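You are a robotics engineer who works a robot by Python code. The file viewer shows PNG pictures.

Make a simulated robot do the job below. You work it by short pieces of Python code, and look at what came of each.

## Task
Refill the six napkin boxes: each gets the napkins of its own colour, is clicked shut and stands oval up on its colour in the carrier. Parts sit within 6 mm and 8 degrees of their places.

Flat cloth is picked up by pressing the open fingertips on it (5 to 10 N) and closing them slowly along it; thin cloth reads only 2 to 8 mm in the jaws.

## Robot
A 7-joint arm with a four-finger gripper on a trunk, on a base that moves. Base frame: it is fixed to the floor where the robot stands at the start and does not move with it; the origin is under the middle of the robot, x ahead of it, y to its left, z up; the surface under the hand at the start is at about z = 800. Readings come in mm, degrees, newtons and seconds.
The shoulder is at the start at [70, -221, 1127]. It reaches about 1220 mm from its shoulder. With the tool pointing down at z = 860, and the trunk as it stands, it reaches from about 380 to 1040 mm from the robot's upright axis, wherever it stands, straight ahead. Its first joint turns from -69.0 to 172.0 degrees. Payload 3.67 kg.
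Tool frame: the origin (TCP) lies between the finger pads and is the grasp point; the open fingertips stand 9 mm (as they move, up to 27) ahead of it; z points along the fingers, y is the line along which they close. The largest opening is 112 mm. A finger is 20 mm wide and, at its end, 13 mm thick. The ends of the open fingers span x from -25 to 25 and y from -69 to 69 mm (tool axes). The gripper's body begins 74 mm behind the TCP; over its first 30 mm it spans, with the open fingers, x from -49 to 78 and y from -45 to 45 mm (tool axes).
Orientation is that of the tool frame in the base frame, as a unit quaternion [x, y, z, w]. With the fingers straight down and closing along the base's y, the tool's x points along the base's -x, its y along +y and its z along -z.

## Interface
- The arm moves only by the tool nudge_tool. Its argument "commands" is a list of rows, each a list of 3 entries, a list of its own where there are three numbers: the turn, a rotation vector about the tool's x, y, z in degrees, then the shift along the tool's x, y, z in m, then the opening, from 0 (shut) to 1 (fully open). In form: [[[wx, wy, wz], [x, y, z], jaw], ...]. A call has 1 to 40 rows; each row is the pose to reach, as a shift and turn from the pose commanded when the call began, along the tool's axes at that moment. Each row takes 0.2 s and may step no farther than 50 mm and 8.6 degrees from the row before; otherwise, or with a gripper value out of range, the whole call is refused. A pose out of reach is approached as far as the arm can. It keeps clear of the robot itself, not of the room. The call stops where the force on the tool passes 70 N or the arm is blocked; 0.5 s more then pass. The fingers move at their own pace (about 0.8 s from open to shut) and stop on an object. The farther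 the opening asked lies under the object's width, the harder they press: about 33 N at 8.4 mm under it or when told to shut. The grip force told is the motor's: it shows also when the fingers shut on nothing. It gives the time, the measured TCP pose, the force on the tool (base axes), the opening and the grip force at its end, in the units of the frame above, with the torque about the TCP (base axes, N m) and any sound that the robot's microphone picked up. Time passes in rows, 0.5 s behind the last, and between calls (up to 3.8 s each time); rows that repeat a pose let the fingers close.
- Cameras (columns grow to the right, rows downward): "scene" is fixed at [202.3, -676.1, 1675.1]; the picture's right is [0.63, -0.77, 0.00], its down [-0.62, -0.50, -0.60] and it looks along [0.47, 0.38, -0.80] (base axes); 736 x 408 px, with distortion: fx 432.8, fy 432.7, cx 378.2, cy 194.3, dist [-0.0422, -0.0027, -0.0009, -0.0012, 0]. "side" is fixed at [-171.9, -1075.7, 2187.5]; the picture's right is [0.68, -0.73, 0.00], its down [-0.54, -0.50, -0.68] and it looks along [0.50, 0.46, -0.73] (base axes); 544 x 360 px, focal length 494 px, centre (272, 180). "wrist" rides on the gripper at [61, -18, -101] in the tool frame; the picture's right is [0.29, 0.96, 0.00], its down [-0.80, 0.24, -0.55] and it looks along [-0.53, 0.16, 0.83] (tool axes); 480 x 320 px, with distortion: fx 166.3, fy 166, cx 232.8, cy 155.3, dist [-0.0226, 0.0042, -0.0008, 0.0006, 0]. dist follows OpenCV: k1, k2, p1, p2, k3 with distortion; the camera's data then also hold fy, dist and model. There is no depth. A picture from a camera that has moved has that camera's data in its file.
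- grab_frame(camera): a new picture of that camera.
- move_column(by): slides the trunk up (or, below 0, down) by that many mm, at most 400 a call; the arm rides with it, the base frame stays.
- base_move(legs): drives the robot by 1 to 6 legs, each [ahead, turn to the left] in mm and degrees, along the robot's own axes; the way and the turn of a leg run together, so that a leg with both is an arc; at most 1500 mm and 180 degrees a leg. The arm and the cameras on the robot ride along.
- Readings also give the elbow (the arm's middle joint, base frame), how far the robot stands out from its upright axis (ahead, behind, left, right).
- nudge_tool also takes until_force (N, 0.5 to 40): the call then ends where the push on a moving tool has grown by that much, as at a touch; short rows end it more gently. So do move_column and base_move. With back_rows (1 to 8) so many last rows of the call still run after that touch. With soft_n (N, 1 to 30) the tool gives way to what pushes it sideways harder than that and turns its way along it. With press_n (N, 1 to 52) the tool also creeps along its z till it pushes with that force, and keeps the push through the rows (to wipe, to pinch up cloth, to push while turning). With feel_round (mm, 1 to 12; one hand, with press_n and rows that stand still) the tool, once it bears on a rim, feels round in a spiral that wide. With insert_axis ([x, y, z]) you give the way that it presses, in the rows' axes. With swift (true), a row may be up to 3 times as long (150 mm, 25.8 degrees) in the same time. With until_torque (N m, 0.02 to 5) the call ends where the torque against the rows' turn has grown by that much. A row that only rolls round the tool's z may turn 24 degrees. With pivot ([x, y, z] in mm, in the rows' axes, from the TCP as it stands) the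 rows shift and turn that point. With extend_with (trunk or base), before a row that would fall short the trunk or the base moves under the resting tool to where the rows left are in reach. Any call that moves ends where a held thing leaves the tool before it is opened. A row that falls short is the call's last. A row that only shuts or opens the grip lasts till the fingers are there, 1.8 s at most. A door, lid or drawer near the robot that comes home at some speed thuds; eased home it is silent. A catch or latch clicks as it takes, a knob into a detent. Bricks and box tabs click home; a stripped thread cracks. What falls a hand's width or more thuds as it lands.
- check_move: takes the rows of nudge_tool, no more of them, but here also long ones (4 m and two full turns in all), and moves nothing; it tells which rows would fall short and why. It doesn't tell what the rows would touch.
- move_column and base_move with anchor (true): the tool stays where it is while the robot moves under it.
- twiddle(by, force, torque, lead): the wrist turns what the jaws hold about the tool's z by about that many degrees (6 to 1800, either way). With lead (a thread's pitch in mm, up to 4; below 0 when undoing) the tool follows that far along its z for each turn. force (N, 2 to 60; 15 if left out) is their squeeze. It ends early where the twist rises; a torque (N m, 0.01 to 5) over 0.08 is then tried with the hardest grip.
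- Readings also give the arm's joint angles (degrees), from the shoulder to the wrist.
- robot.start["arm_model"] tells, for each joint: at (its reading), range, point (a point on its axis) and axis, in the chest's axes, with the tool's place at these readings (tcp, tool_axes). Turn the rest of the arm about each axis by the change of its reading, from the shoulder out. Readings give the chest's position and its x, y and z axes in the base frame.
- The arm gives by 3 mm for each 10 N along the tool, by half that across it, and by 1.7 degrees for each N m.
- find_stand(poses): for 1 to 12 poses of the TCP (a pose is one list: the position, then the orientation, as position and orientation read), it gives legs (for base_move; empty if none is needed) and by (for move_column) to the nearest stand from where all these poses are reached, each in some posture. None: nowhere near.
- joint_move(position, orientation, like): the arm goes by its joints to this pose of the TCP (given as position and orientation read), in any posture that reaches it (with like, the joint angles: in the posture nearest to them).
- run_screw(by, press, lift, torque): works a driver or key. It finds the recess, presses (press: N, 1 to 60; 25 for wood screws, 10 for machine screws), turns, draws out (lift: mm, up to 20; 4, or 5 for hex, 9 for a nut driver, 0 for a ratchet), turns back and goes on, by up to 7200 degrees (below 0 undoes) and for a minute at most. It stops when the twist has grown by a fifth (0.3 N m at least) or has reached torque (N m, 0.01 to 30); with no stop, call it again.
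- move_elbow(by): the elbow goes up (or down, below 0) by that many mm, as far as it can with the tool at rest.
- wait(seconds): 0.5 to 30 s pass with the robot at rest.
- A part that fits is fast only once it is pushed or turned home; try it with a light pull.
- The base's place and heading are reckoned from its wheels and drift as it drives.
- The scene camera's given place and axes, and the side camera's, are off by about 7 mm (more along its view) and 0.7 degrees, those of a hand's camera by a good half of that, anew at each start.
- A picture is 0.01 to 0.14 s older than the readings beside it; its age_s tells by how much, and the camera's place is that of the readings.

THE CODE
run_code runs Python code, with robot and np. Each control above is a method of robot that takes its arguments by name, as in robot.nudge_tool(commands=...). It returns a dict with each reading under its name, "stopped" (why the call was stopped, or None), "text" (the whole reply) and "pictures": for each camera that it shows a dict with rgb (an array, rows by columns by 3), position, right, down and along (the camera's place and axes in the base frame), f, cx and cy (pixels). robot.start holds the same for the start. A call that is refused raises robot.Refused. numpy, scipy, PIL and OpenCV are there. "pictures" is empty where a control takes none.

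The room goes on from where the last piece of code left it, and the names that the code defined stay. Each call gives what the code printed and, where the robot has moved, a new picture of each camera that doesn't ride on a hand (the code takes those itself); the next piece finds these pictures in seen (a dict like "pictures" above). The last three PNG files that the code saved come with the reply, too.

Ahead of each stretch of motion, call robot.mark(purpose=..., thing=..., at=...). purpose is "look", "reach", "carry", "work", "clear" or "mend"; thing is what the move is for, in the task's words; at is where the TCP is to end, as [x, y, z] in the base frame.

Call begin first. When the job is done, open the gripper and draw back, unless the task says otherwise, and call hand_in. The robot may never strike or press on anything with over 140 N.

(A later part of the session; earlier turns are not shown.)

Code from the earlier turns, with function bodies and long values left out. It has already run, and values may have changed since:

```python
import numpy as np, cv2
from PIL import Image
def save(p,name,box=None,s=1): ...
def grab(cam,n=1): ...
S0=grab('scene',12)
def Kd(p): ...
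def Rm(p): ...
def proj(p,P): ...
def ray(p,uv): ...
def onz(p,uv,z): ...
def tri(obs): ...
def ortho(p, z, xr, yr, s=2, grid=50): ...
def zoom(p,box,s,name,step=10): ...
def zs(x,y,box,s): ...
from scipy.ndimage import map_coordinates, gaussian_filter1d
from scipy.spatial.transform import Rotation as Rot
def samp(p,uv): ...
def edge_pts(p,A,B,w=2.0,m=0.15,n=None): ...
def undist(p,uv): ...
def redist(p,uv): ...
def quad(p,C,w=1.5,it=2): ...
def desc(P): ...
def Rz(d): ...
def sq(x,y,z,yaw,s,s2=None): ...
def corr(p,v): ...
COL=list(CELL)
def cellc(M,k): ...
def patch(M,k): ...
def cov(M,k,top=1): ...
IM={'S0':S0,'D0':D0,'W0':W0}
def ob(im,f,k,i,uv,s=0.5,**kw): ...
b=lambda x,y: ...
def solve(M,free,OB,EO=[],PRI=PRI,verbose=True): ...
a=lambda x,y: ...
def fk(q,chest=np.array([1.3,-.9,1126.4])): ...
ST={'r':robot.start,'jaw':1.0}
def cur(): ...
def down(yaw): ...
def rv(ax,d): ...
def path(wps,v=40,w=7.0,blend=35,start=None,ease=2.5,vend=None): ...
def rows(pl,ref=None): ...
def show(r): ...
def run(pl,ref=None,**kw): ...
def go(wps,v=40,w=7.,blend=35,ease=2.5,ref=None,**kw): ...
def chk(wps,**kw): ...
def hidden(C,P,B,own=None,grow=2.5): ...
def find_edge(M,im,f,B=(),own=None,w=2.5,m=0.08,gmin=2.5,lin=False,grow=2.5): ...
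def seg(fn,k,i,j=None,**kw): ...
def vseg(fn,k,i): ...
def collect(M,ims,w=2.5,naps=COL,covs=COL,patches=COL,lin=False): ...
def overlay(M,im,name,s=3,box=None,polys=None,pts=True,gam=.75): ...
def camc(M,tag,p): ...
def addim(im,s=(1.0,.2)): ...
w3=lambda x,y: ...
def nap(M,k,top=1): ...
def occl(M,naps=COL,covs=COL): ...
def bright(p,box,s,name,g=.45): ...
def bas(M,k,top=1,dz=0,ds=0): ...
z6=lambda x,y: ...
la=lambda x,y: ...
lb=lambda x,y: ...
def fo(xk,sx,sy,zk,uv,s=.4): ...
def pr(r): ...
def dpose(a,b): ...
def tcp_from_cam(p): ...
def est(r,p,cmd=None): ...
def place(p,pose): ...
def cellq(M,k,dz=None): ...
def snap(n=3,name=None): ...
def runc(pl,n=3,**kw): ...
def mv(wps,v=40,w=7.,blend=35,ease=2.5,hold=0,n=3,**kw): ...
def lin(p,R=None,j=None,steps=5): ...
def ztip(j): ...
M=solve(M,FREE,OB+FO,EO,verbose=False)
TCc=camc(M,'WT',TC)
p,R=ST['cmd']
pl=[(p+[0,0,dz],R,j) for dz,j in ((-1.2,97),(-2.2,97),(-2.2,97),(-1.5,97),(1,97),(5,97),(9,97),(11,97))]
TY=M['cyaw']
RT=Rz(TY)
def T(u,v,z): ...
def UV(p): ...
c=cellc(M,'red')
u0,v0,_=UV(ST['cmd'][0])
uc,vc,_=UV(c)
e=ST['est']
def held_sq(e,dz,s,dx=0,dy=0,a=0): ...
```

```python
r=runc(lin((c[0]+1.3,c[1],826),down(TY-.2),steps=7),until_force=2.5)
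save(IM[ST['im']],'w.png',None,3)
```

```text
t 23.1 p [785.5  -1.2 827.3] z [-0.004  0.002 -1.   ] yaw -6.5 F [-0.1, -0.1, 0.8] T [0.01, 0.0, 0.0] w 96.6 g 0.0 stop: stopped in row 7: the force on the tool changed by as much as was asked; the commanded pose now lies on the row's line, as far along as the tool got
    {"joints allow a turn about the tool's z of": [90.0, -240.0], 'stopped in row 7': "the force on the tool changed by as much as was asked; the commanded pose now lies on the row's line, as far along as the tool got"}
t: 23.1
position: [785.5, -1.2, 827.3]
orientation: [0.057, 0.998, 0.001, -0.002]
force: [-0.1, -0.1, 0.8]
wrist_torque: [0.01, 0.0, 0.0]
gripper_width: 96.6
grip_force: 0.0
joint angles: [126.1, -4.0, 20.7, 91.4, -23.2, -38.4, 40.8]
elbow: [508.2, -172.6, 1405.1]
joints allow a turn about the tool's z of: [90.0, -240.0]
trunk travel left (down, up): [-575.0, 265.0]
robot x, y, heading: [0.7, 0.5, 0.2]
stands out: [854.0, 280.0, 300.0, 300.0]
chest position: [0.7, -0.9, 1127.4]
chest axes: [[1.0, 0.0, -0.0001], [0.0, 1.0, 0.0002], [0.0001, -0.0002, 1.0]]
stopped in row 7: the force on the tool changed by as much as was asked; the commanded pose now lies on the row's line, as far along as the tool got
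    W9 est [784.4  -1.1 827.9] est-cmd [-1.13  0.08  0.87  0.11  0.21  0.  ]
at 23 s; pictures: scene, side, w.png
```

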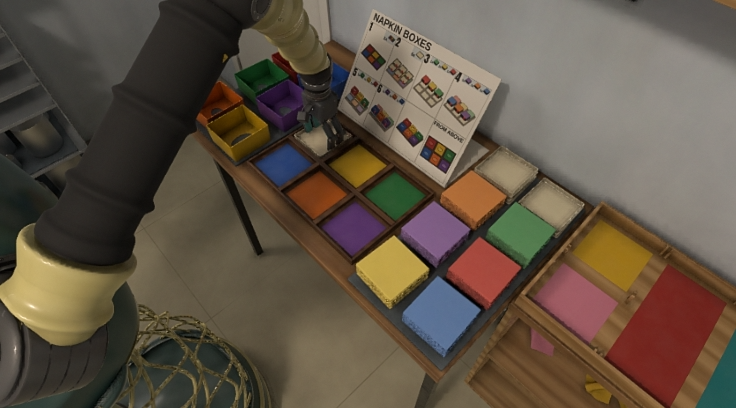

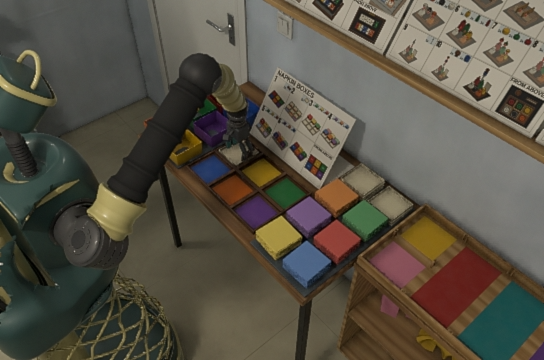

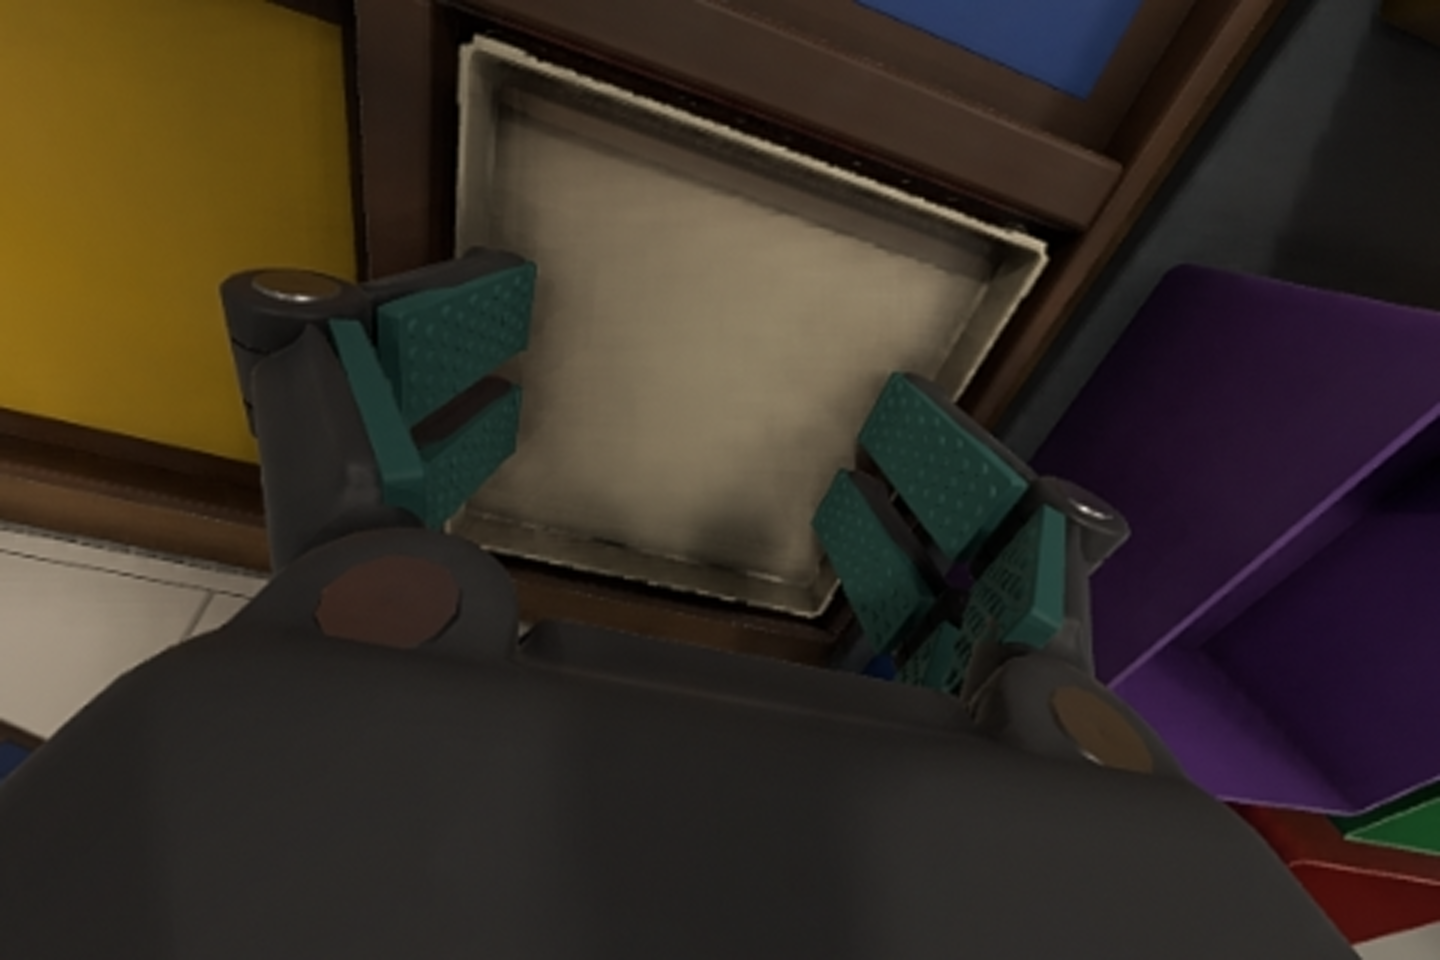

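```python
def runc(pl,n=3,**kw):
    c0=ST['cmd']
    r=run(pl,ST['cmd'],**kw)
    if r['stopped'] is None and not any(k in kw for k in('press_n','soft_n')): ST['cmd']=(pl[-1][0],pl[-1][1])
    else:
        p,R=pr(r); F=np.array(r['force']); z=R[:,2]
        p=p-(0.15*F+0.15*(F@z)*z)
        if 'press_n' in kw or 'soft_n' in kw or 'line' not in (r['stopped'] or ''):
            print(r['text']); ST['cmd']=(p,pl[-1][1] if r['stopped'] is None and 'soft_n' not in kw else R)
        else:
            best=None; L=[(c0[0],c0[1],0)]+list(pl)
            for (a,Ra,_),(b,Rb,_) in zip(L,L[1:]):
                d=b-a; t=np.clip((p-a)@d/max(d@d,1e-9),0,1); q=a+t*d; e=np.linalg.norm(q-p)
                if best is None or e<best[0]: best=(e,q,Ra@Rot.from_rotvec(t*Rot.from_matrix(Ra.T@Rb).as_rotvec()).as_matrix())
            ST['cmd']=best[1:]
    if n: snap(n)
    return r
def show(r):
    p=np.array(r['position']);R=Rot.from_quat(r['orientation']).as_matrix()
    print('t',r['t'],'p',p.tolist(),'z',R[:,2].round(3).tolist(),'yaw',round(np.degrees(np.arctan2(-R[0,1],R[1,1])),1),'F',r['force'],'T',r['wrist_torque'],'w',r['gripper_width'],'g',r['grip_force'],'stop:',(r['stopped'] or '')[:70])
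    known={'stopped','text','t','position','orientation','force','wrist_torque','gripper_width','grip_force','joint angles','elbow','trunk travel left (down, up)','robot x, y, heading','stands out','chest position','chest axes','pictures',"joints allow a turn about the tool's z of"}
    ex={k:v for k,v in r.items() if k not in known and not k.startswith('stopped in')}
    if ex: print('   ',ex)
np.set_printoptions(suppress=True)
ST['cmd']=(np.array([c[0]+1.3,c[1],827.6]),down(TY-.2))
def release_base():
    p,R=ST['cmd']
    return [(p+[0,0,dz],R,j) for dz,j in ((.7,91),(2.5,84),(6,76),(14,74))]
def chain(pl,wps,**kw):
    s=pl[-1] if pl else (*ST['cmd'],ST['jaw']*112)
    return pl+path(wps,start=s,**kw)
def to_stack(k,z,pl):
    ub,vb,_=UV([M['b_%s_x'%k],M['b_%s_y'%k],0]); u0,v0,_=UV(ST['cmd'][0])
    wp=[(T(u0,v0-5,885),None,None),(T(min(u0+60,790),-330 if k=='A' else -370,912),None,None)]
    if k=='A': wp+=[(T(860,vb-12,912),None,None)]
    wp+=[(T(ub-8,vb-(3 if k=='A' else 0),908),down(-6.1),None),(T(ub,vb,885),None,None),(T(ub,vb,z),None,None)]
    return chain(pl,wp,v=42,blend=25,ease=2.5)
robot.mark(purpose='clear',thing='base of a napkin box',at=(ST['cmd'][0]+[0,0,14]).tolist())
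pl=release_base()
runc(pl,n=0)
robot.mark(purpose='reach',thing='base of a napkin box',at=[961,-598,846])
r=runc(to_stack('B',853,[]))
save(IM[ST['im']],'w.png',None,3)
```

```text
t 24.6 p [781.6, -1.4, 840.3] z [-0.002, 0.0, -1.0] yaw -6.5 F [-0.5, -0.4, -0.1] T [0.01, 0.03, 0.04] w 73.0 g 0.0 stop: 
t 29.6 p [960.8, -598.8, 852.3] z [-0.004, -0.002, -1.0] yaw -6.0 F [-0.6, -1.2, 0.4] T [0.0, 0.03, 0.01] w 73.0 g 0.1 stop: 
    W10 est [ 960.7 -598.9  852.6] est-cmd [-0.53 -0.66 -0.42 -0.09  0.27  0.15]
at 30 s; pictures: scene, side, w.png
```

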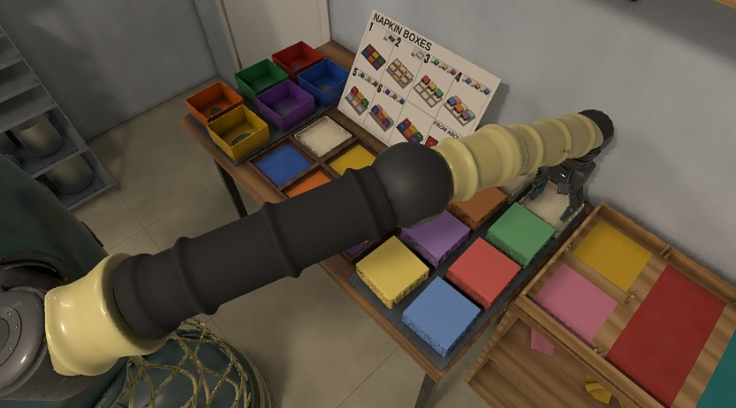

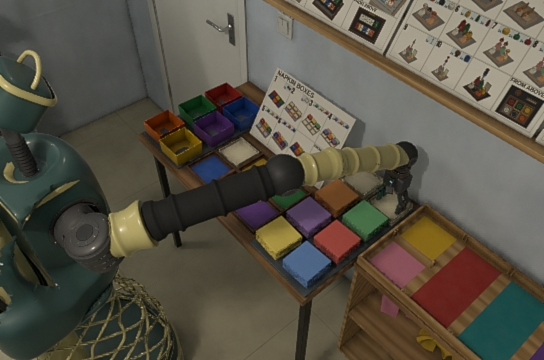

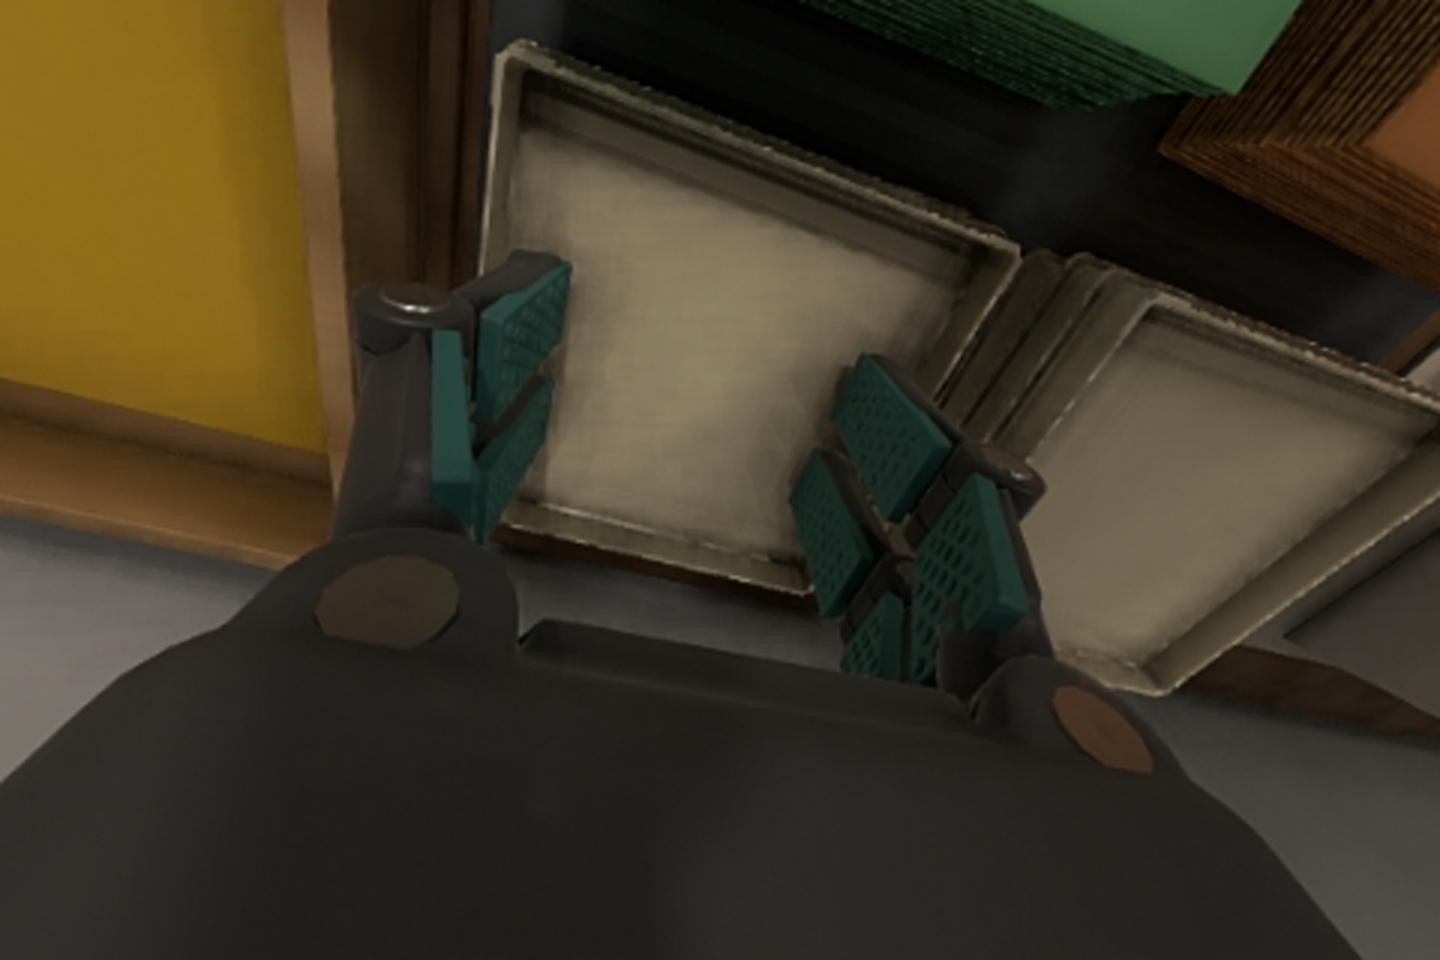

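```python
from scipy.ndimage import gaussian_filter, gaussian_laplace
from scipy.optimize import minimize
def tealmask(rgb,grow=3):
    f=rgb.astype(float)+1; r,g,b=f[...,0],f[...,1],f[...,2]
    m=((g>1.3*r)&(b>1.15*r)&(b>.7*g)&(b<1.0*g)).astype(np.uint8)
    m=cv2.morphologyEx(m,cv2.MORPH_OPEN,np.ones((3,3),np.uint8))
    return cv2.dilate(m,np.ones((2*grow+1,)*2,np.uint8))
def ridge_fit(im,x0,size=114.3,fixz=False,frame='tool',segs=None,draw=None,rng=3):
    """square rim (x,y,z,yaw) in the tool frame or the world"""
    p=IM[im]; cam=dict(TCc) if frame=='tool' else camc(M,im,p)
    g=np.log(p['rgb'].astype(float).mean(2)+12)
    segs=segs or [(0,.12,.88),(2,.12,.88),(1,.72,.92),(3,.08,.28)]
    def pts(x):
        q=sq(x[0],x[1],x[2],x[3],size)
        return [q[i]+np.linspace(a,b,int(60*(b-a))+4)[:,None]*(q[(i+1)%4]-q[i]) for i,a,b in segs]
    x=np.array(x0,float)
    for sg in (2.2,1.4,1.0):
        L=np.clip(-gaussian_laplace(g,sg)*sg*sg,-.15,.25)
        def cost(y):
            y=y.copy()
            if fixz: y[2]=x0[2]
            return -sum(map_coordinates(L,proj(cam,P)[:,::-1].T,order=1,mode='nearest').mean() for P in pts(y))
        sts=[x]+([x+[i,j,k,0] for i in(-rng,0,rng) for j in(-rng,0,rng) for k in((0,) if fixz else (-3,0,3))] if sg==2.2 else [])
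        x=min((minimize(cost,s,method='Nelder-Mead',options=dict(initial_simplex=np.vstack([s,s+np.eye(4)*.8]),xatol=.02,fatol=1e-5)) for s in sts),key=lambda o:o.fun).x
    if fixz: x[2]=x0[2]
    if draw:
        o=cv2.resize(p['rgb'],None,fx=3,fy=3,interpolation=cv2.INTER_CUBIC)
        for P in pts(x):
            for u in proj(cam,P): cv2.circle(o,tuple(((u+.5)*3-.5).round().astype(int)),1,(255,0,0),-1)
        Image.fromarray(o).save(draw)
    return x.round(2),round(cost(x),2)
# tool frame: corner order 0:(-,-) 1:(-,+) 2:(+,+) 3:(+,-); near rim is side 2
SEG=[(0,.15,.8),(2,.12,.88),(1,.72,.92),(3,.08,.28)]
for im,z in (('W4',26),('W5',15),('W6',13),('W7',10.5),('W8',10.5),('W9',10.5),('W10',20)):
    print(im,IM[im]['pose'][0][2].round(1),ridge_fit(im,[0,0,z,0],segs=SEG,draw='a.png'))
```

```text
W4 872.1 (array([-0.15,  0.4 , 24.76,  0.09]), np.float64(-0.85))
W5 861.0 (array([ 0.86,  1.06, 13.17,  0.13]), np.float64(-0.85))
W6 858.3 (array([ 1.3 ,  0.27, 10.14,  0.06]), np.float64(-0.84))
W7 868.1 (array([1.17, 0.12, 8.31, 0.09]), np.float64(-0.78))
W8 847.5 (array([1.12, 0.03, 8.39, 0.11]), np.float64(-0.88))
W9 827.9 (array([1.37, 0.08, 8.09, 0.09]), np.float64(-0.98))
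W10 852.6 (array([ 0.66,  1.13, 19.08,  1.18]), np.float64(-0.91))
at 30 s; pictures: a.png
```

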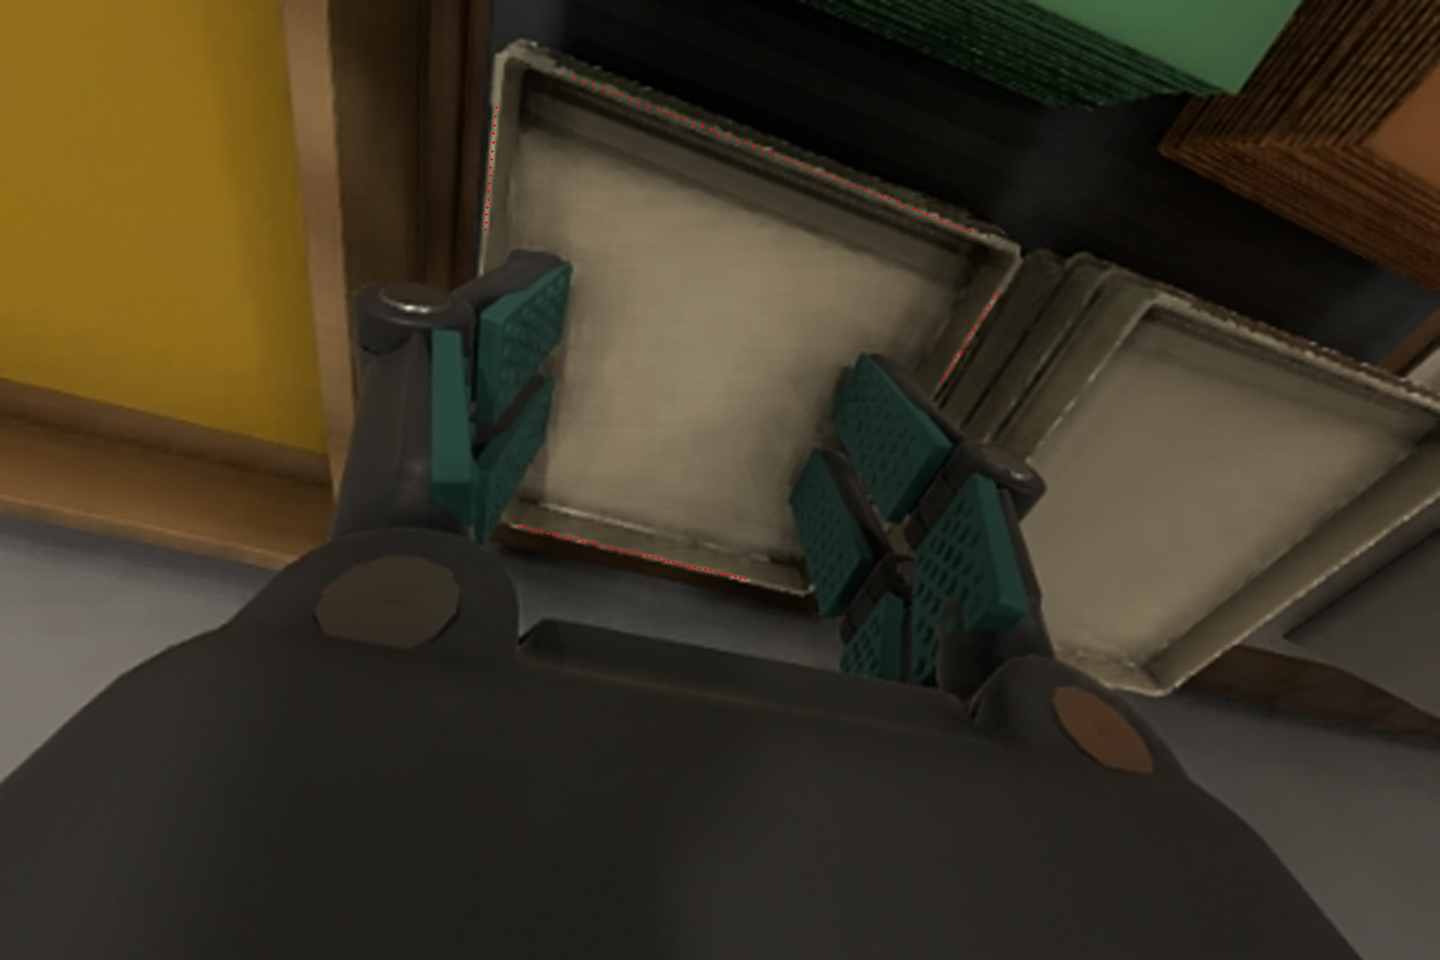

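```python
def grip_base(zrim):
    f,sc_=ridge_fit(ST['im'],[0,0,ST['est'][0][2]-zrim,0],segs=SEG); print('tray in hand frame',f,sc_,'rim z',round(ST['est'][0][2]-f[2],1))
    assert sc_<-.55 and abs(f[0])<4 and abs(f[1])<4 and abs(f[3])<4 and abs(ST['est'][0][2]-f[2]-zrim)<2.5
    p,R=ST['cmd']; R2=R@Rz(f[3]*.8); t=p+R@[f[0]-.8,f[1],f[2]]   # commanded point at rim level
    z0=f[2]
    seq=[((z0+14.5)/2,76),(14.3,78),(12.4,84),(10.2,90),(8.7,95),(8.0,97),(8.0,97),(8.5,97),(11,97)]
    pl=[(t+[0,0,dz],R2,j) for dz,j in seq]
    robot.mark(purpose='reach',thing='base of a napkin box',at=(t+[0,0,8]).tolist())
    runc(pl[:7],n=0)
    return pl[7:]
def carry_base(k,pl):
    c=cellc(M,k); uc,vc,_=UV(c); u0,v0,_=UV(ST['cmd'][0])
    robot.mark(purpose='carry',thing='base of a napkin box',at=[c[0],c[1],828])
    wp=[(T(u0,v0,872),None,None),(T(u0-8,min(v0,-356),915),None,None)]
    if v0>-420: wp+=[(T(870,-366,917),None,None)]
    vm=min(-350 if v0>-420 else -370,vc-100)
    wp+=[(T(min(775,uc+60),vm+(20 if v0>-420 else 0),917),down(TY-.1),None),(T(uc,vc-(22 if vc>-150 else 0),897 if vc>-150 else 912),None,None),(T(uc,vc,872),None,None),(T(uc,vc,843),None,None)]
    runc(chain(pl,wp,v=40,blend=25,ease=3))
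def set_base(k):
    f,sc_=ridge_fit(ST['im'],[1,0,8.3,0],segs=SEG); print('held',f,sc_)
    assert sc_<-.55 and abs(f[2]-8.3)<2
    e=ST['est']; ctr=e[0]+e[1]@[f[0],f[1],0]; d=cellc(M,k)+[.3,0,0]-ctr; d[2]=0; print('corr',d.round(1))
    assert np.abs(d).max()<5
    p,R=ST['cmd']; q=p+d; zf=819.6+f[2]+(p[2]-e[0][2])
    pl=[(np.r_[q[:2],z],R,97) for z in np.linspace(p[2],zf-2.5,6)[1:]]
    r=runc(pl,until_force=2.5)
    print('set at',ST['est'][0].round(1))
    assert ST['est'][0][2]<831
pl=grip_base(833.5); carry_base('yellow',pl)
save(IM[ST['im']],'w.png',None,2)
set_base('yellow')
save(IM[ST['im']],'w2.png',None,2)
```

```text
tray in hand frame [ 0.66  1.13 19.09  1.17] -0.91 rim z 833.5
t 31.2 p [960.4, -597.9, 842.3] z [-0.002, 0.0, -1.0] yaw -7.0 F [1.0, -0.2, 2.6] T [-0.01, 0.02, 0.0] w 96.5 g 0.2 stop: 
t 36.3 p [766.5, -139.4, 841.6] z [-0.002, 0.004, -1.0] yaw -6.4 F [-0.1, -0.3, -0.4] T [0.04, 0.01, 0.02] w 96.2 g 0.0 stop: 
    W11 est [ 766.7 -139.6  841.6] est-cmd [-0.59 -0.59 -1.39  0.14  0.09  0.  ]
held [0.63 0.26 9.39 0.25] -0.84
corr [1.5 0.3 0. ]
t 38.1 p [766.8, -138.5, 827.7] z [-0.002, 0.004, -1.0] yaw -6.4 F [-0.4, 0.7, 0.3] T [-0.03, 0.02, -0.02] w 96.2 g 0.0 stop: stopped in row 5: the force on the tool changed by as much as was aske
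    W12 est [ 767.  -139.   828.1] est-cmd [-1.73 -0.23  0.26  0.13  0.08  0.05]
set at [ 767.  -139.   828.1]
at 38 s; pictures: scene, side, w.png, w2.png
```

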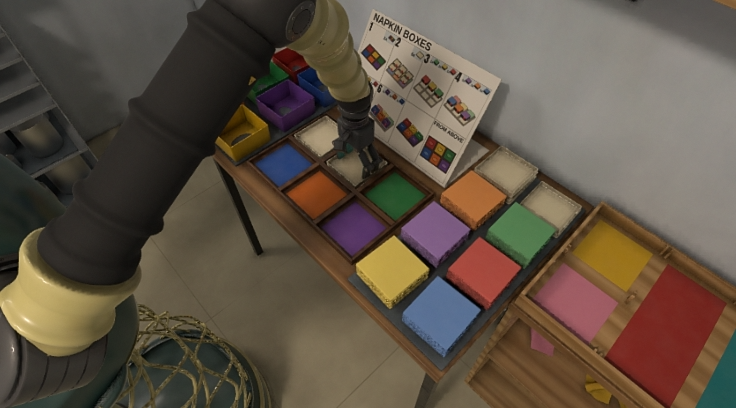

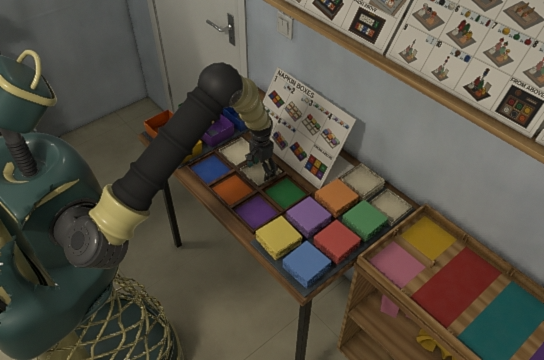

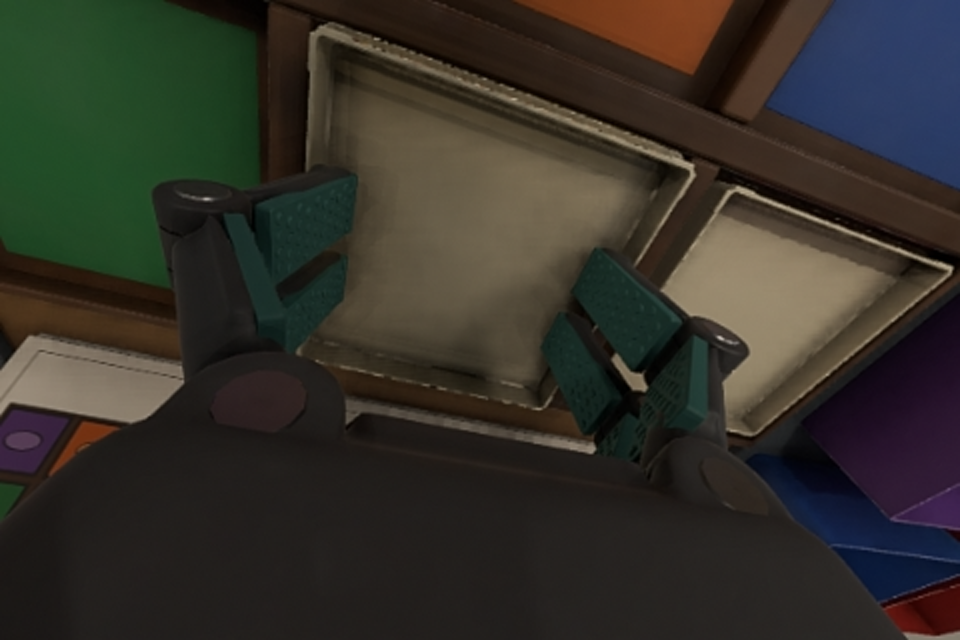

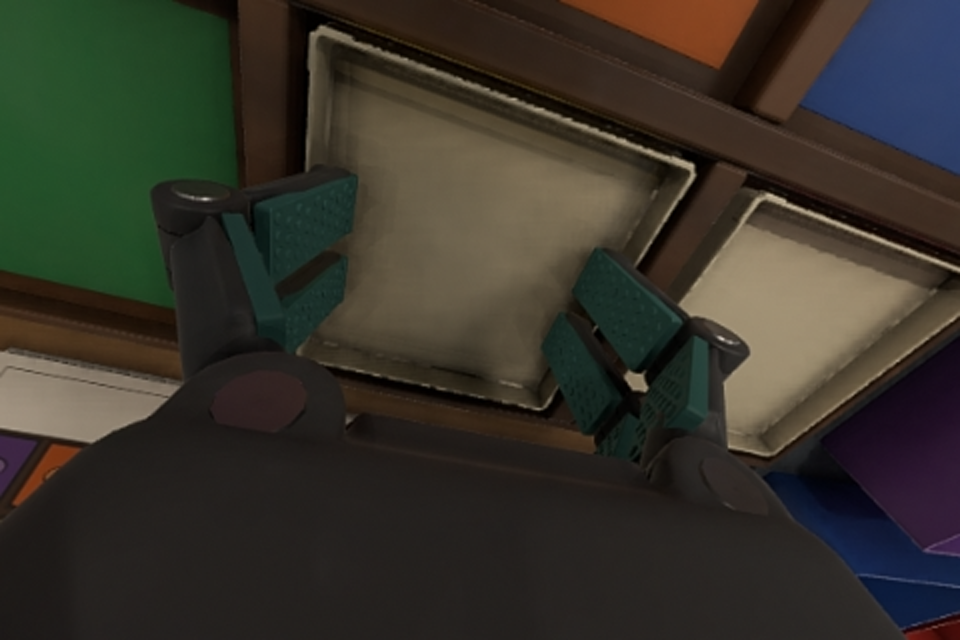

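```python
def line_vz(obs):
    A=[];b=[]
    for im,uv in obs:
        p=camc(M,im,IM[im]); r_=UV(ray(p,uv)[0]); o=UV(p['position']); A.append([r_[2],-r_[1]]); b.append(r_[2]*o[1]-r_[1]*o[2])
    return np.linalg.lstsq(np.array(A),np.array(b),rcond=None)[0].round(1)
print('shelf edge v,z',line_vz([('W3',w3(449,200)),('W4',w3(386,250)),('W10',w3(340,250))]),'B',UV([M['b_B_x'],M['b_B_y'],0]).round(1),'A',UV([M['b_A_x'],M['b_A_y'],0]).round(1))
# card's right edge
def camw(im): return camc(M,im,IM[im])
Sc_=camc(M,'S',S0)
X,_=tri([(Sc_,zs(690,1130,(330,0),6)),(camw('W2'),w3(826,476)),(camw('W1'),w3(473,537))]); print('card foot right',UV(X).round(1),_)
for im in ('W3',):
    p=camw(im); r_=UV(ray(p,w3(1440,250))[0]); o=UV(p['position'])
    # card plane: through the foot, leaning back 28.5 deg
    n=np.array([np.cos(np.radians(28.5)),0,-np.sin(np.radians(28.5))]); t=((UV(X)-o)@n)/(r_@n); print('card edge point',(o+t*r_).round(1))
```

```text
shelf edge v,z [-572.8  839.9] B [1021.1 -489.     0. ] A [1020.5 -350.5    0. ]
card foot right [ 889.1 -263.3  801.4] [array([-0.5, -0.1]), array([-0.7, -0. ]), array([-0.1,  0.1])]
card edge point [ 905.9 -253.6  832.3]
at 38 s; pictures: none, as the robot has not moved
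```

```python
def grip_base(zrim):
    f,sc_=ridge_fit(ST['im'],[0,0,ST['est'][0][2]-zrim,0],segs=SEG); print('tray in hand frame',f,sc_,'rim z',round(ST['est'][0][2]-f[2],1))
    assert sc_<-.55 and abs(f[0])<4 and abs(f[1])<4 and abs(f[3])<4 and abs(ST['est'][0][2]-f[2]-zrim)<2.5
    p,R=ST['cmd']; R2=R@Rz(f[3]*.8); t=p+R@[f[0]-.8,f[1],f[2]]
    z0=f[2]
    seq=[((z0+14.5)/2,76),(14.6,78),(12.9,84),(10.9,90),(9.4,95),(8.7,97),(8.7,97),(9.3,97),(12,97)]
    pl=[(t+[0,0,dz],R2,j) for dz,j in seq]
    robot.mark(purpose='reach',thing='base of a napkin box',at=(t+[0,0,8.7]).tolist())
    runc(pl[:7],n=0)
    return pl[7:]
def to_stack(k,z,pl):
    ub,vb,_=UV([M['b_%s_x'%k],M['b_%s_y'%k],0]); u0,v0,_=UV(ST['cmd'][0])
    wp=[(T(u0,v0-5,895 if v0>-150 else 905),None,None),(T(min(u0+80,790),-330 if k=='A' else -370,914),None,None)]
    if k=='A': wp+=[(T(865,vb-12,914),None,None)]
    wp+=[(T(ub-8,vb-(4 if k=='A' else 0),910),down(-6.3),None),(T(ub,vb,885),None,None),(T(ub,vb,z),None,None)]
    return chain(pl,wp,v=42,blend=25,ease=2.5)
def fetch_base(k,zrim):
    robot.mark(purpose='clear',thing='base of a napkin box',at=(ST['cmd'][0]+[0,0,14]).tolist())
    runc(release_base(),n=0)
    robot.mark(purpose='reach',thing='base of a napkin box',at=[M['b_%s_x'%k],M['b_%s_y'%k],zrim+9])
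    runc(to_stack(k,zrim+21,[]))
fetch_base('B',819.4)
save(IM[ST['im']],'w.png',None,2)
pl=grip_base(819.4); carry_base('green',pl); set_base('green')
save(IM[ST['im']],'w2.png',None,2)
```

```text
t 39.6 p [768.2, -139.1, 843.0] z [-0.002, 0.004, -1.0] yaw -6.4 F [0.2, 0.2, 0.5] T [0.03, 0.02, -0.06] w 76.3 g 0.1 stop: 
t 44.0 p [961.4, -598.8, 841.9] z [-0.004, 0.004, -1.0] yaw -6.4 F [0.1, 0.3, 0.1] T [0.01, -0.04, -0.01] w 74.1 g 0.1 stop: 
    W13 est [ 961.8 -599.4  841.5] est-cmd [ 0.58 -1.23  1.15  0.19  0.16 -0.08]
tray in hand frame [ 1.04  0.93 21.86 -0.99] -0.87 rim z 819.7
t 45.5 p [961.3, -599.1, 828.5] z [-0.002, 0.0, -1.0] yaw -5.4 F [-0.6, 0.1, 2.1] T [0.02, 0.02, 0.0] w 97.6 g 0.1 stop: 
t 49.9 p [752.0, -278.8, 842.5] z [-0.002, 0.0, -1.0] yaw -6.3 F [0.9, 0.1, -0.8] T [0.0, 0.02, -0.02] w 96.7 g 0.1 stop: 
    W14 est [ 750.6 -278.4  842.6] est-cmd [-1.26 -0.24 -0.44 -0.02  0.09  0.04]
held [ 0.9  -0.04  8.91 -0.04] -0.84
corr [2.5 0.2 0. ]
t 51.9 p [754.2, -278.3, 828.8] z [0.0, 0.002, -1.0] yaw -6.3 F [0.4, 0.6, 1.7] T [0.07, 0.02, -0.03] w 97.3 g 0.0 stop: stopped in row 5: the force on the tool changed by as much as was aske
    W15 est [ 753.8 -279.   828.6] est-cmd [-0.52 -1.1   0.34  0.05  0.05 -0.  ]
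set at [ 753.8 -279.   828.6]
at 52 s; pictures: scene, side, w.png, w2.png
```

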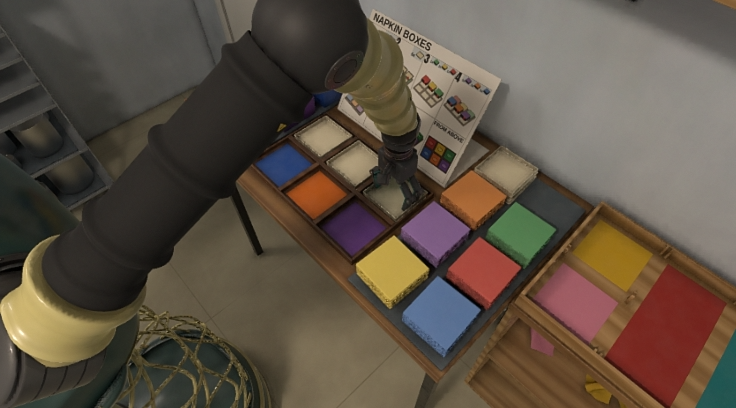

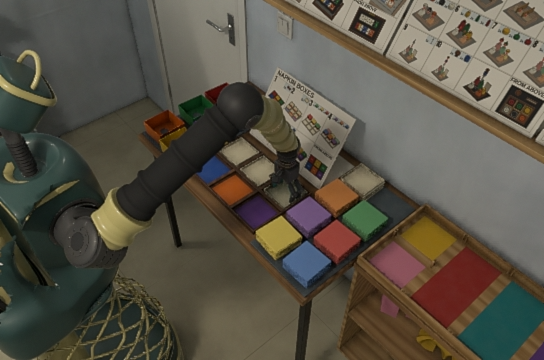

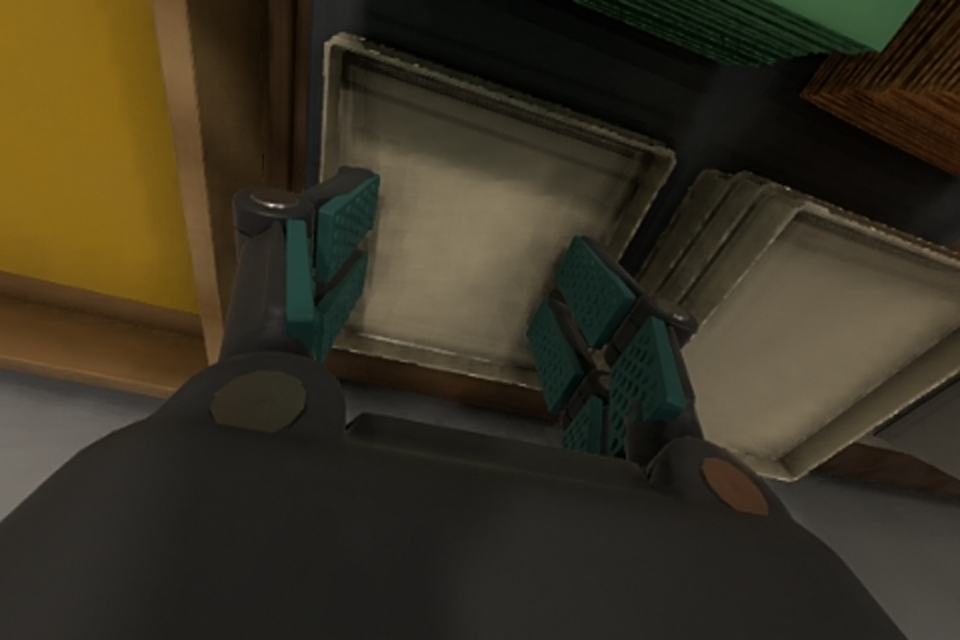

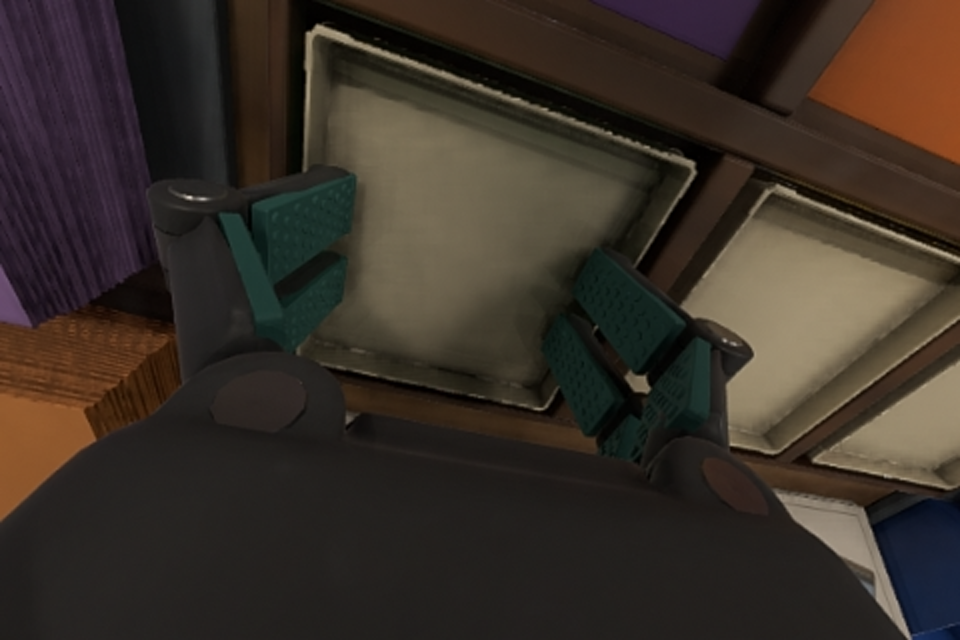

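```python
def fetch_base(k,zrim,dz=21):
    robot.mark(purpose='clear',thing='base of a napkin box',at=(ST['cmd'][0]+[0,0,14]).tolist())
    runc(release_base(),n=0)
    robot.mark(purpose='reach',thing='base of a napkin box',at=[M['b_%s_x'%k],M['b_%s_y'%k],zrim+9])
    runc(to_stack(k,zrim+dz,[]))
M['b_A_y']-=1
fetch_base('A',847.7,25)
print(ST['r']['elbow'])
print(ridge_fit(ST['im'],[0,0,25,0],segs=SEG,draw='w.png'))
```

```text
t 53.5 p [754.0, -278.0, 842.3] z [0.0, 0.002, -1.0] yaw -6.3 F [0.1, 0.4, -0.5] T [-0.01, -0.04, 0.0] w 77.6 g 5.3 stop: 
t 56.7 p [975.7, -462.2, 872.8] z [0.0, 0.002, -1.0] yaw -6.3 F [-0.9, 0.3, -0.7] T [0.02, -0.01, 0.01] w 74.3 g 0.0 stop: 
    W16 est [ 975.8 -462.2  872.1] est-cmd [ 0.   -0.7  -0.57  0.11  0.03 -0.07]
[529.6, -416.8, 1273.6]
(array([ 0.28,  0.13, 24.5 , -0.03]), np.float64(-0.86))
at 57 s; pictures: scene, side, w.png
```

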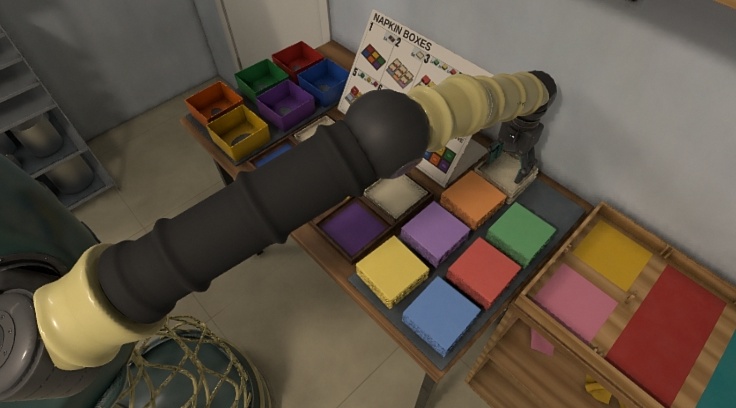

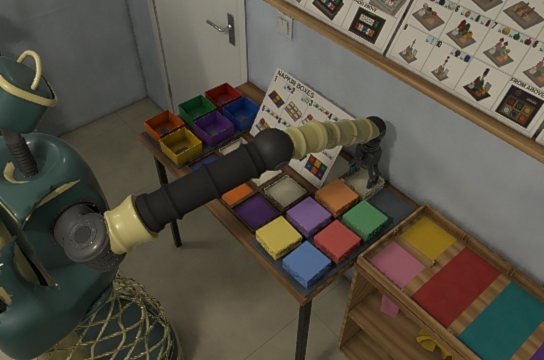

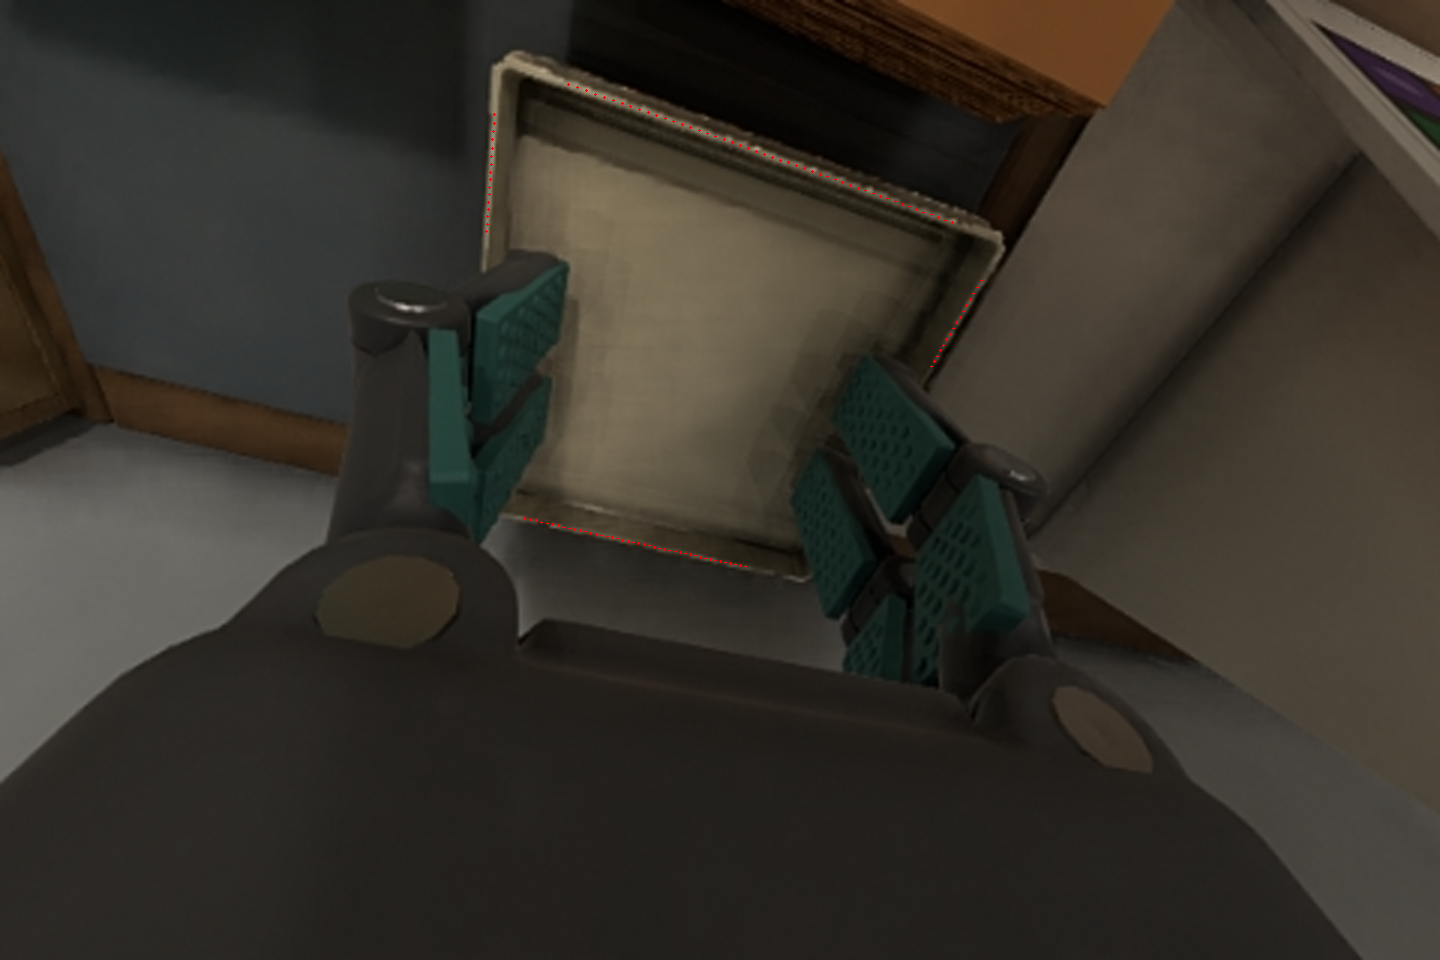

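```python
def carry_base(k,pl):
    c=cellc(M,k); uc,vc,_=UV(c+[1.5,.4,0]); u0,v0,_=UV(ST['cmd'][0])
    robot.mark(purpose='carry',thing='base of a napkin box',at=[c[0],c[1],828])
    wp=[(T(u0,v0,872),None,None),(T(u0-8,v0-5,915),None,None),(T(870,-364,917),None,None),(T(790,-335,917),down(TY-.1),None)]
    wp+=[(T(uc+8,vc-(22 if vc>-150 else 5),897 if vc>-150 else 912),None,None),(T(uc,vc,872),None,None),(T(uc,vc,843),None,None)]
    runc(chain(pl,wp,v=42,blend=25,ease=3))
def to_stack(k,z,pl):
    ub,vb,_=UV([M['b_%s_x'%k],M['b_%s_y'%k],0]); u0,v0,_=UV(ST['cmd'][0])
    wp=[(T(u0+4,v0-5,895),None,None),(T(790,-330,914),None,None),(T(865,vb-12,914),None,None)]
    wp+=[(T(ub-8,vb-4,910),down(-6.3),None),(T(ub,vb,885),None,None),(T(ub,vb,z),None,None)]
    return chain(pl,wp,v=42,blend=25,ease=2.5)
pl=grip_base(847.7); carry_base('blue',pl); set_base('blue')
save(IM[ST['im']],'w.png',None,2)
fetch_base('A',833.5,22)
pl=grip_base(833.5); carry_base('orange',pl); set_base('orange')
save(IM[ST['im']],'w2.png',None,2)
```

```text
tray in hand frame [ 0.27  0.14 24.5  -0.03] -0.86 rim z 847.6
t 58.4 p [976.9, -461.0, 858.4] z [-0.002, 0.0, -1.0] yaw -6.3 F [-0.1, 0.5, 1.4] T [0.04, 0.02, -0.01] w 96.2 g 0.0 stop: 
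t 63.6 p [643.5, 14.8, 842.1] z [-0.002, -0.002, -1.0] yaw -6.3 F [-0.7, 0.6, -1.5] T [0.0, -0.02, 0.0] w 95.8 g 0.1 stop: 
    W17 est [643.1  14.8 842.8] est-cmd [-1.99 -1.02 -0.22 -0.1   0.09  0.04]
held [ 0.79 -0.02 10.42 -0.05] -0.95
Traceback (most recent call last):
  File "code35", line 12, in <module>
    pl=grip_base(847.7); carry_base('blue',pl); set_base('blue')
                                                ~~~~~~~~^^^^^^^^
  File "code31", line 21, in set_base
    assert sc_<-.55 and abs(f[2]-8.3)<2
           ^^^^^^^^^^^^^^^^^^^^^^^^^^^^
AssertionError
at 64 s; pictures: scene, side
```

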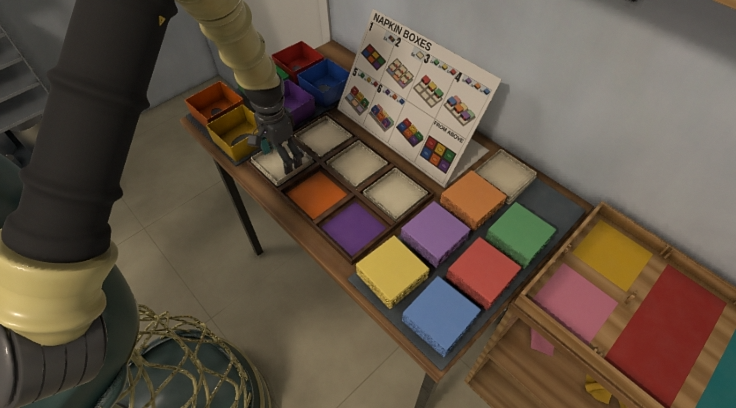

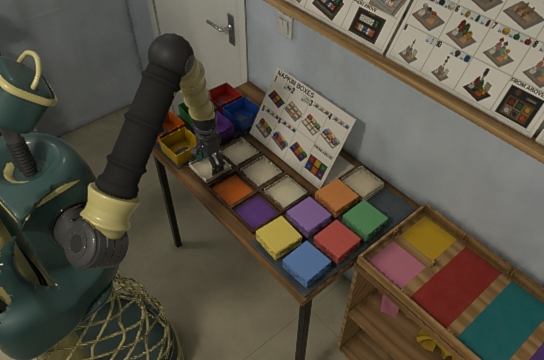

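```python
def set_base(k):
    f,sc_=ridge_fit(ST['im'],[1,0,9,0],segs=SEG); print('held',f,sc_)
    assert sc_<-.55 and abs(f[2]-9)<3.5
    e=ST['est']; ctr=e[0]+e[1]@[f[0],f[1],0]; d=cellc(M,k)+[.3,0,0]-ctr; d[2]=0; print('corr',d.round(1))
    assert np.abs(d).max()<5
    p,R=ST['cmd']; q=p+d*.8; zf=819.6+min(f[2],9)+(p[2]-e[0][2])
    pl=[(np.r_[q[:2],z],R,97) for z in np.linspace(p[2],zf-2.5,6)[1:]]
    r=runc(pl,until_force=2.5)
    print('set at',ST['est'][0].round(1))
    assert ST['est'][0][2]<832
set_base('blue')
save(IM[ST['im']],'w.png',None,2)
fetch_base('A',833.5,22)
pl=grip_base(833.5); carry_base('orange',pl); set_base('orange')
save(IM[ST['im']],'w2.png',None,2)
```

```text
held [ 0.79 -0.02 10.43 -0.05] -0.95
corr [1.6 0.6 0. ]
t 65.3 p [646.0, 15.2, 829.9] z [0.0, 0.0, -1.0] yaw -6.3 F [0.2, -0.4, 1.1] T [0.04, -0.03, 0.0] w 96.3 g 0.0 stop: stopped in row 5: the force on the tool changed by as much as was aske
    W18 est [645.7  15.3 829.9] est-cmd [-0.64 -0.92  0.32  0.02 -0.    0.06]
set at [645.7  15.3 829.9]
t 67.1 p [645.4, 15.4, 844.2] z [0.0, 0.0, -1.0] yaw -6.3 F [0.1, 0.1, -0.8] T [0.04, 0.0, 0.0] w 73.5 g 0.0 stop: 
t 72.0 p [974.3, -461.3, 854.9] z [0.0, 0.002, -1.0] yaw -6.3 F [-0.2, 0.2, -0.5] T [0.03, 0.0, -0.01] w 73.5 g 0.0 stop: 
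    W19 est [ 974.8 -461.6  854.6] est-cmd [-0.96 -0.18 -0.89  0.1  -0.   -0.05]
tray in hand frame [-0.25  0.41 22.    1.18] -0.89 rim z 832.6
t 73.4 p [976.1, -463.0, 843.1] z [0.0, 0.002, -1.0] yaw -7.3 F [0.8, -0.9, 2.2] T [-0.04, 0.0, -0.01] w 96.9 g 0.0 stop: 
t 78.0 p [628.3, -122.8, 843.8] z [0.0, 0.0, -1.0] yaw -6.4 F [-0.2, 0.6, -1.1] T [0.0, 0.01, 0.0] w 96.4 g 0.0 stop: 
    W20 est [ 628.7 -122.6  842.5] est-cmd [-1.    0.69 -0.49 -0.01  0.01  0.07]
held [ 1.11  0.01  9.94 -0.16] -0.89
corr [ 0.9 -1.2  0. ]
t 79.7 p [630.2, -124.7, 829.1] z [0.0, 0.0, -1.0] yaw -6.3 F [0.8, -0.2, 0.8] T [0.0, 0.01, -0.02] w 96.4 g 0.1 stop: stopped in row 5: the force on the tool changed by as much as was aske
    W21 est [ 629.3 -125.3  828.9] est-cmd [-1.12 -1.07  0.02 -0.01  0.    0.06]
set at [ 629.3 -125.3  828.9]
at 80 s; pictures: scene, side, w.png, w2.png
```

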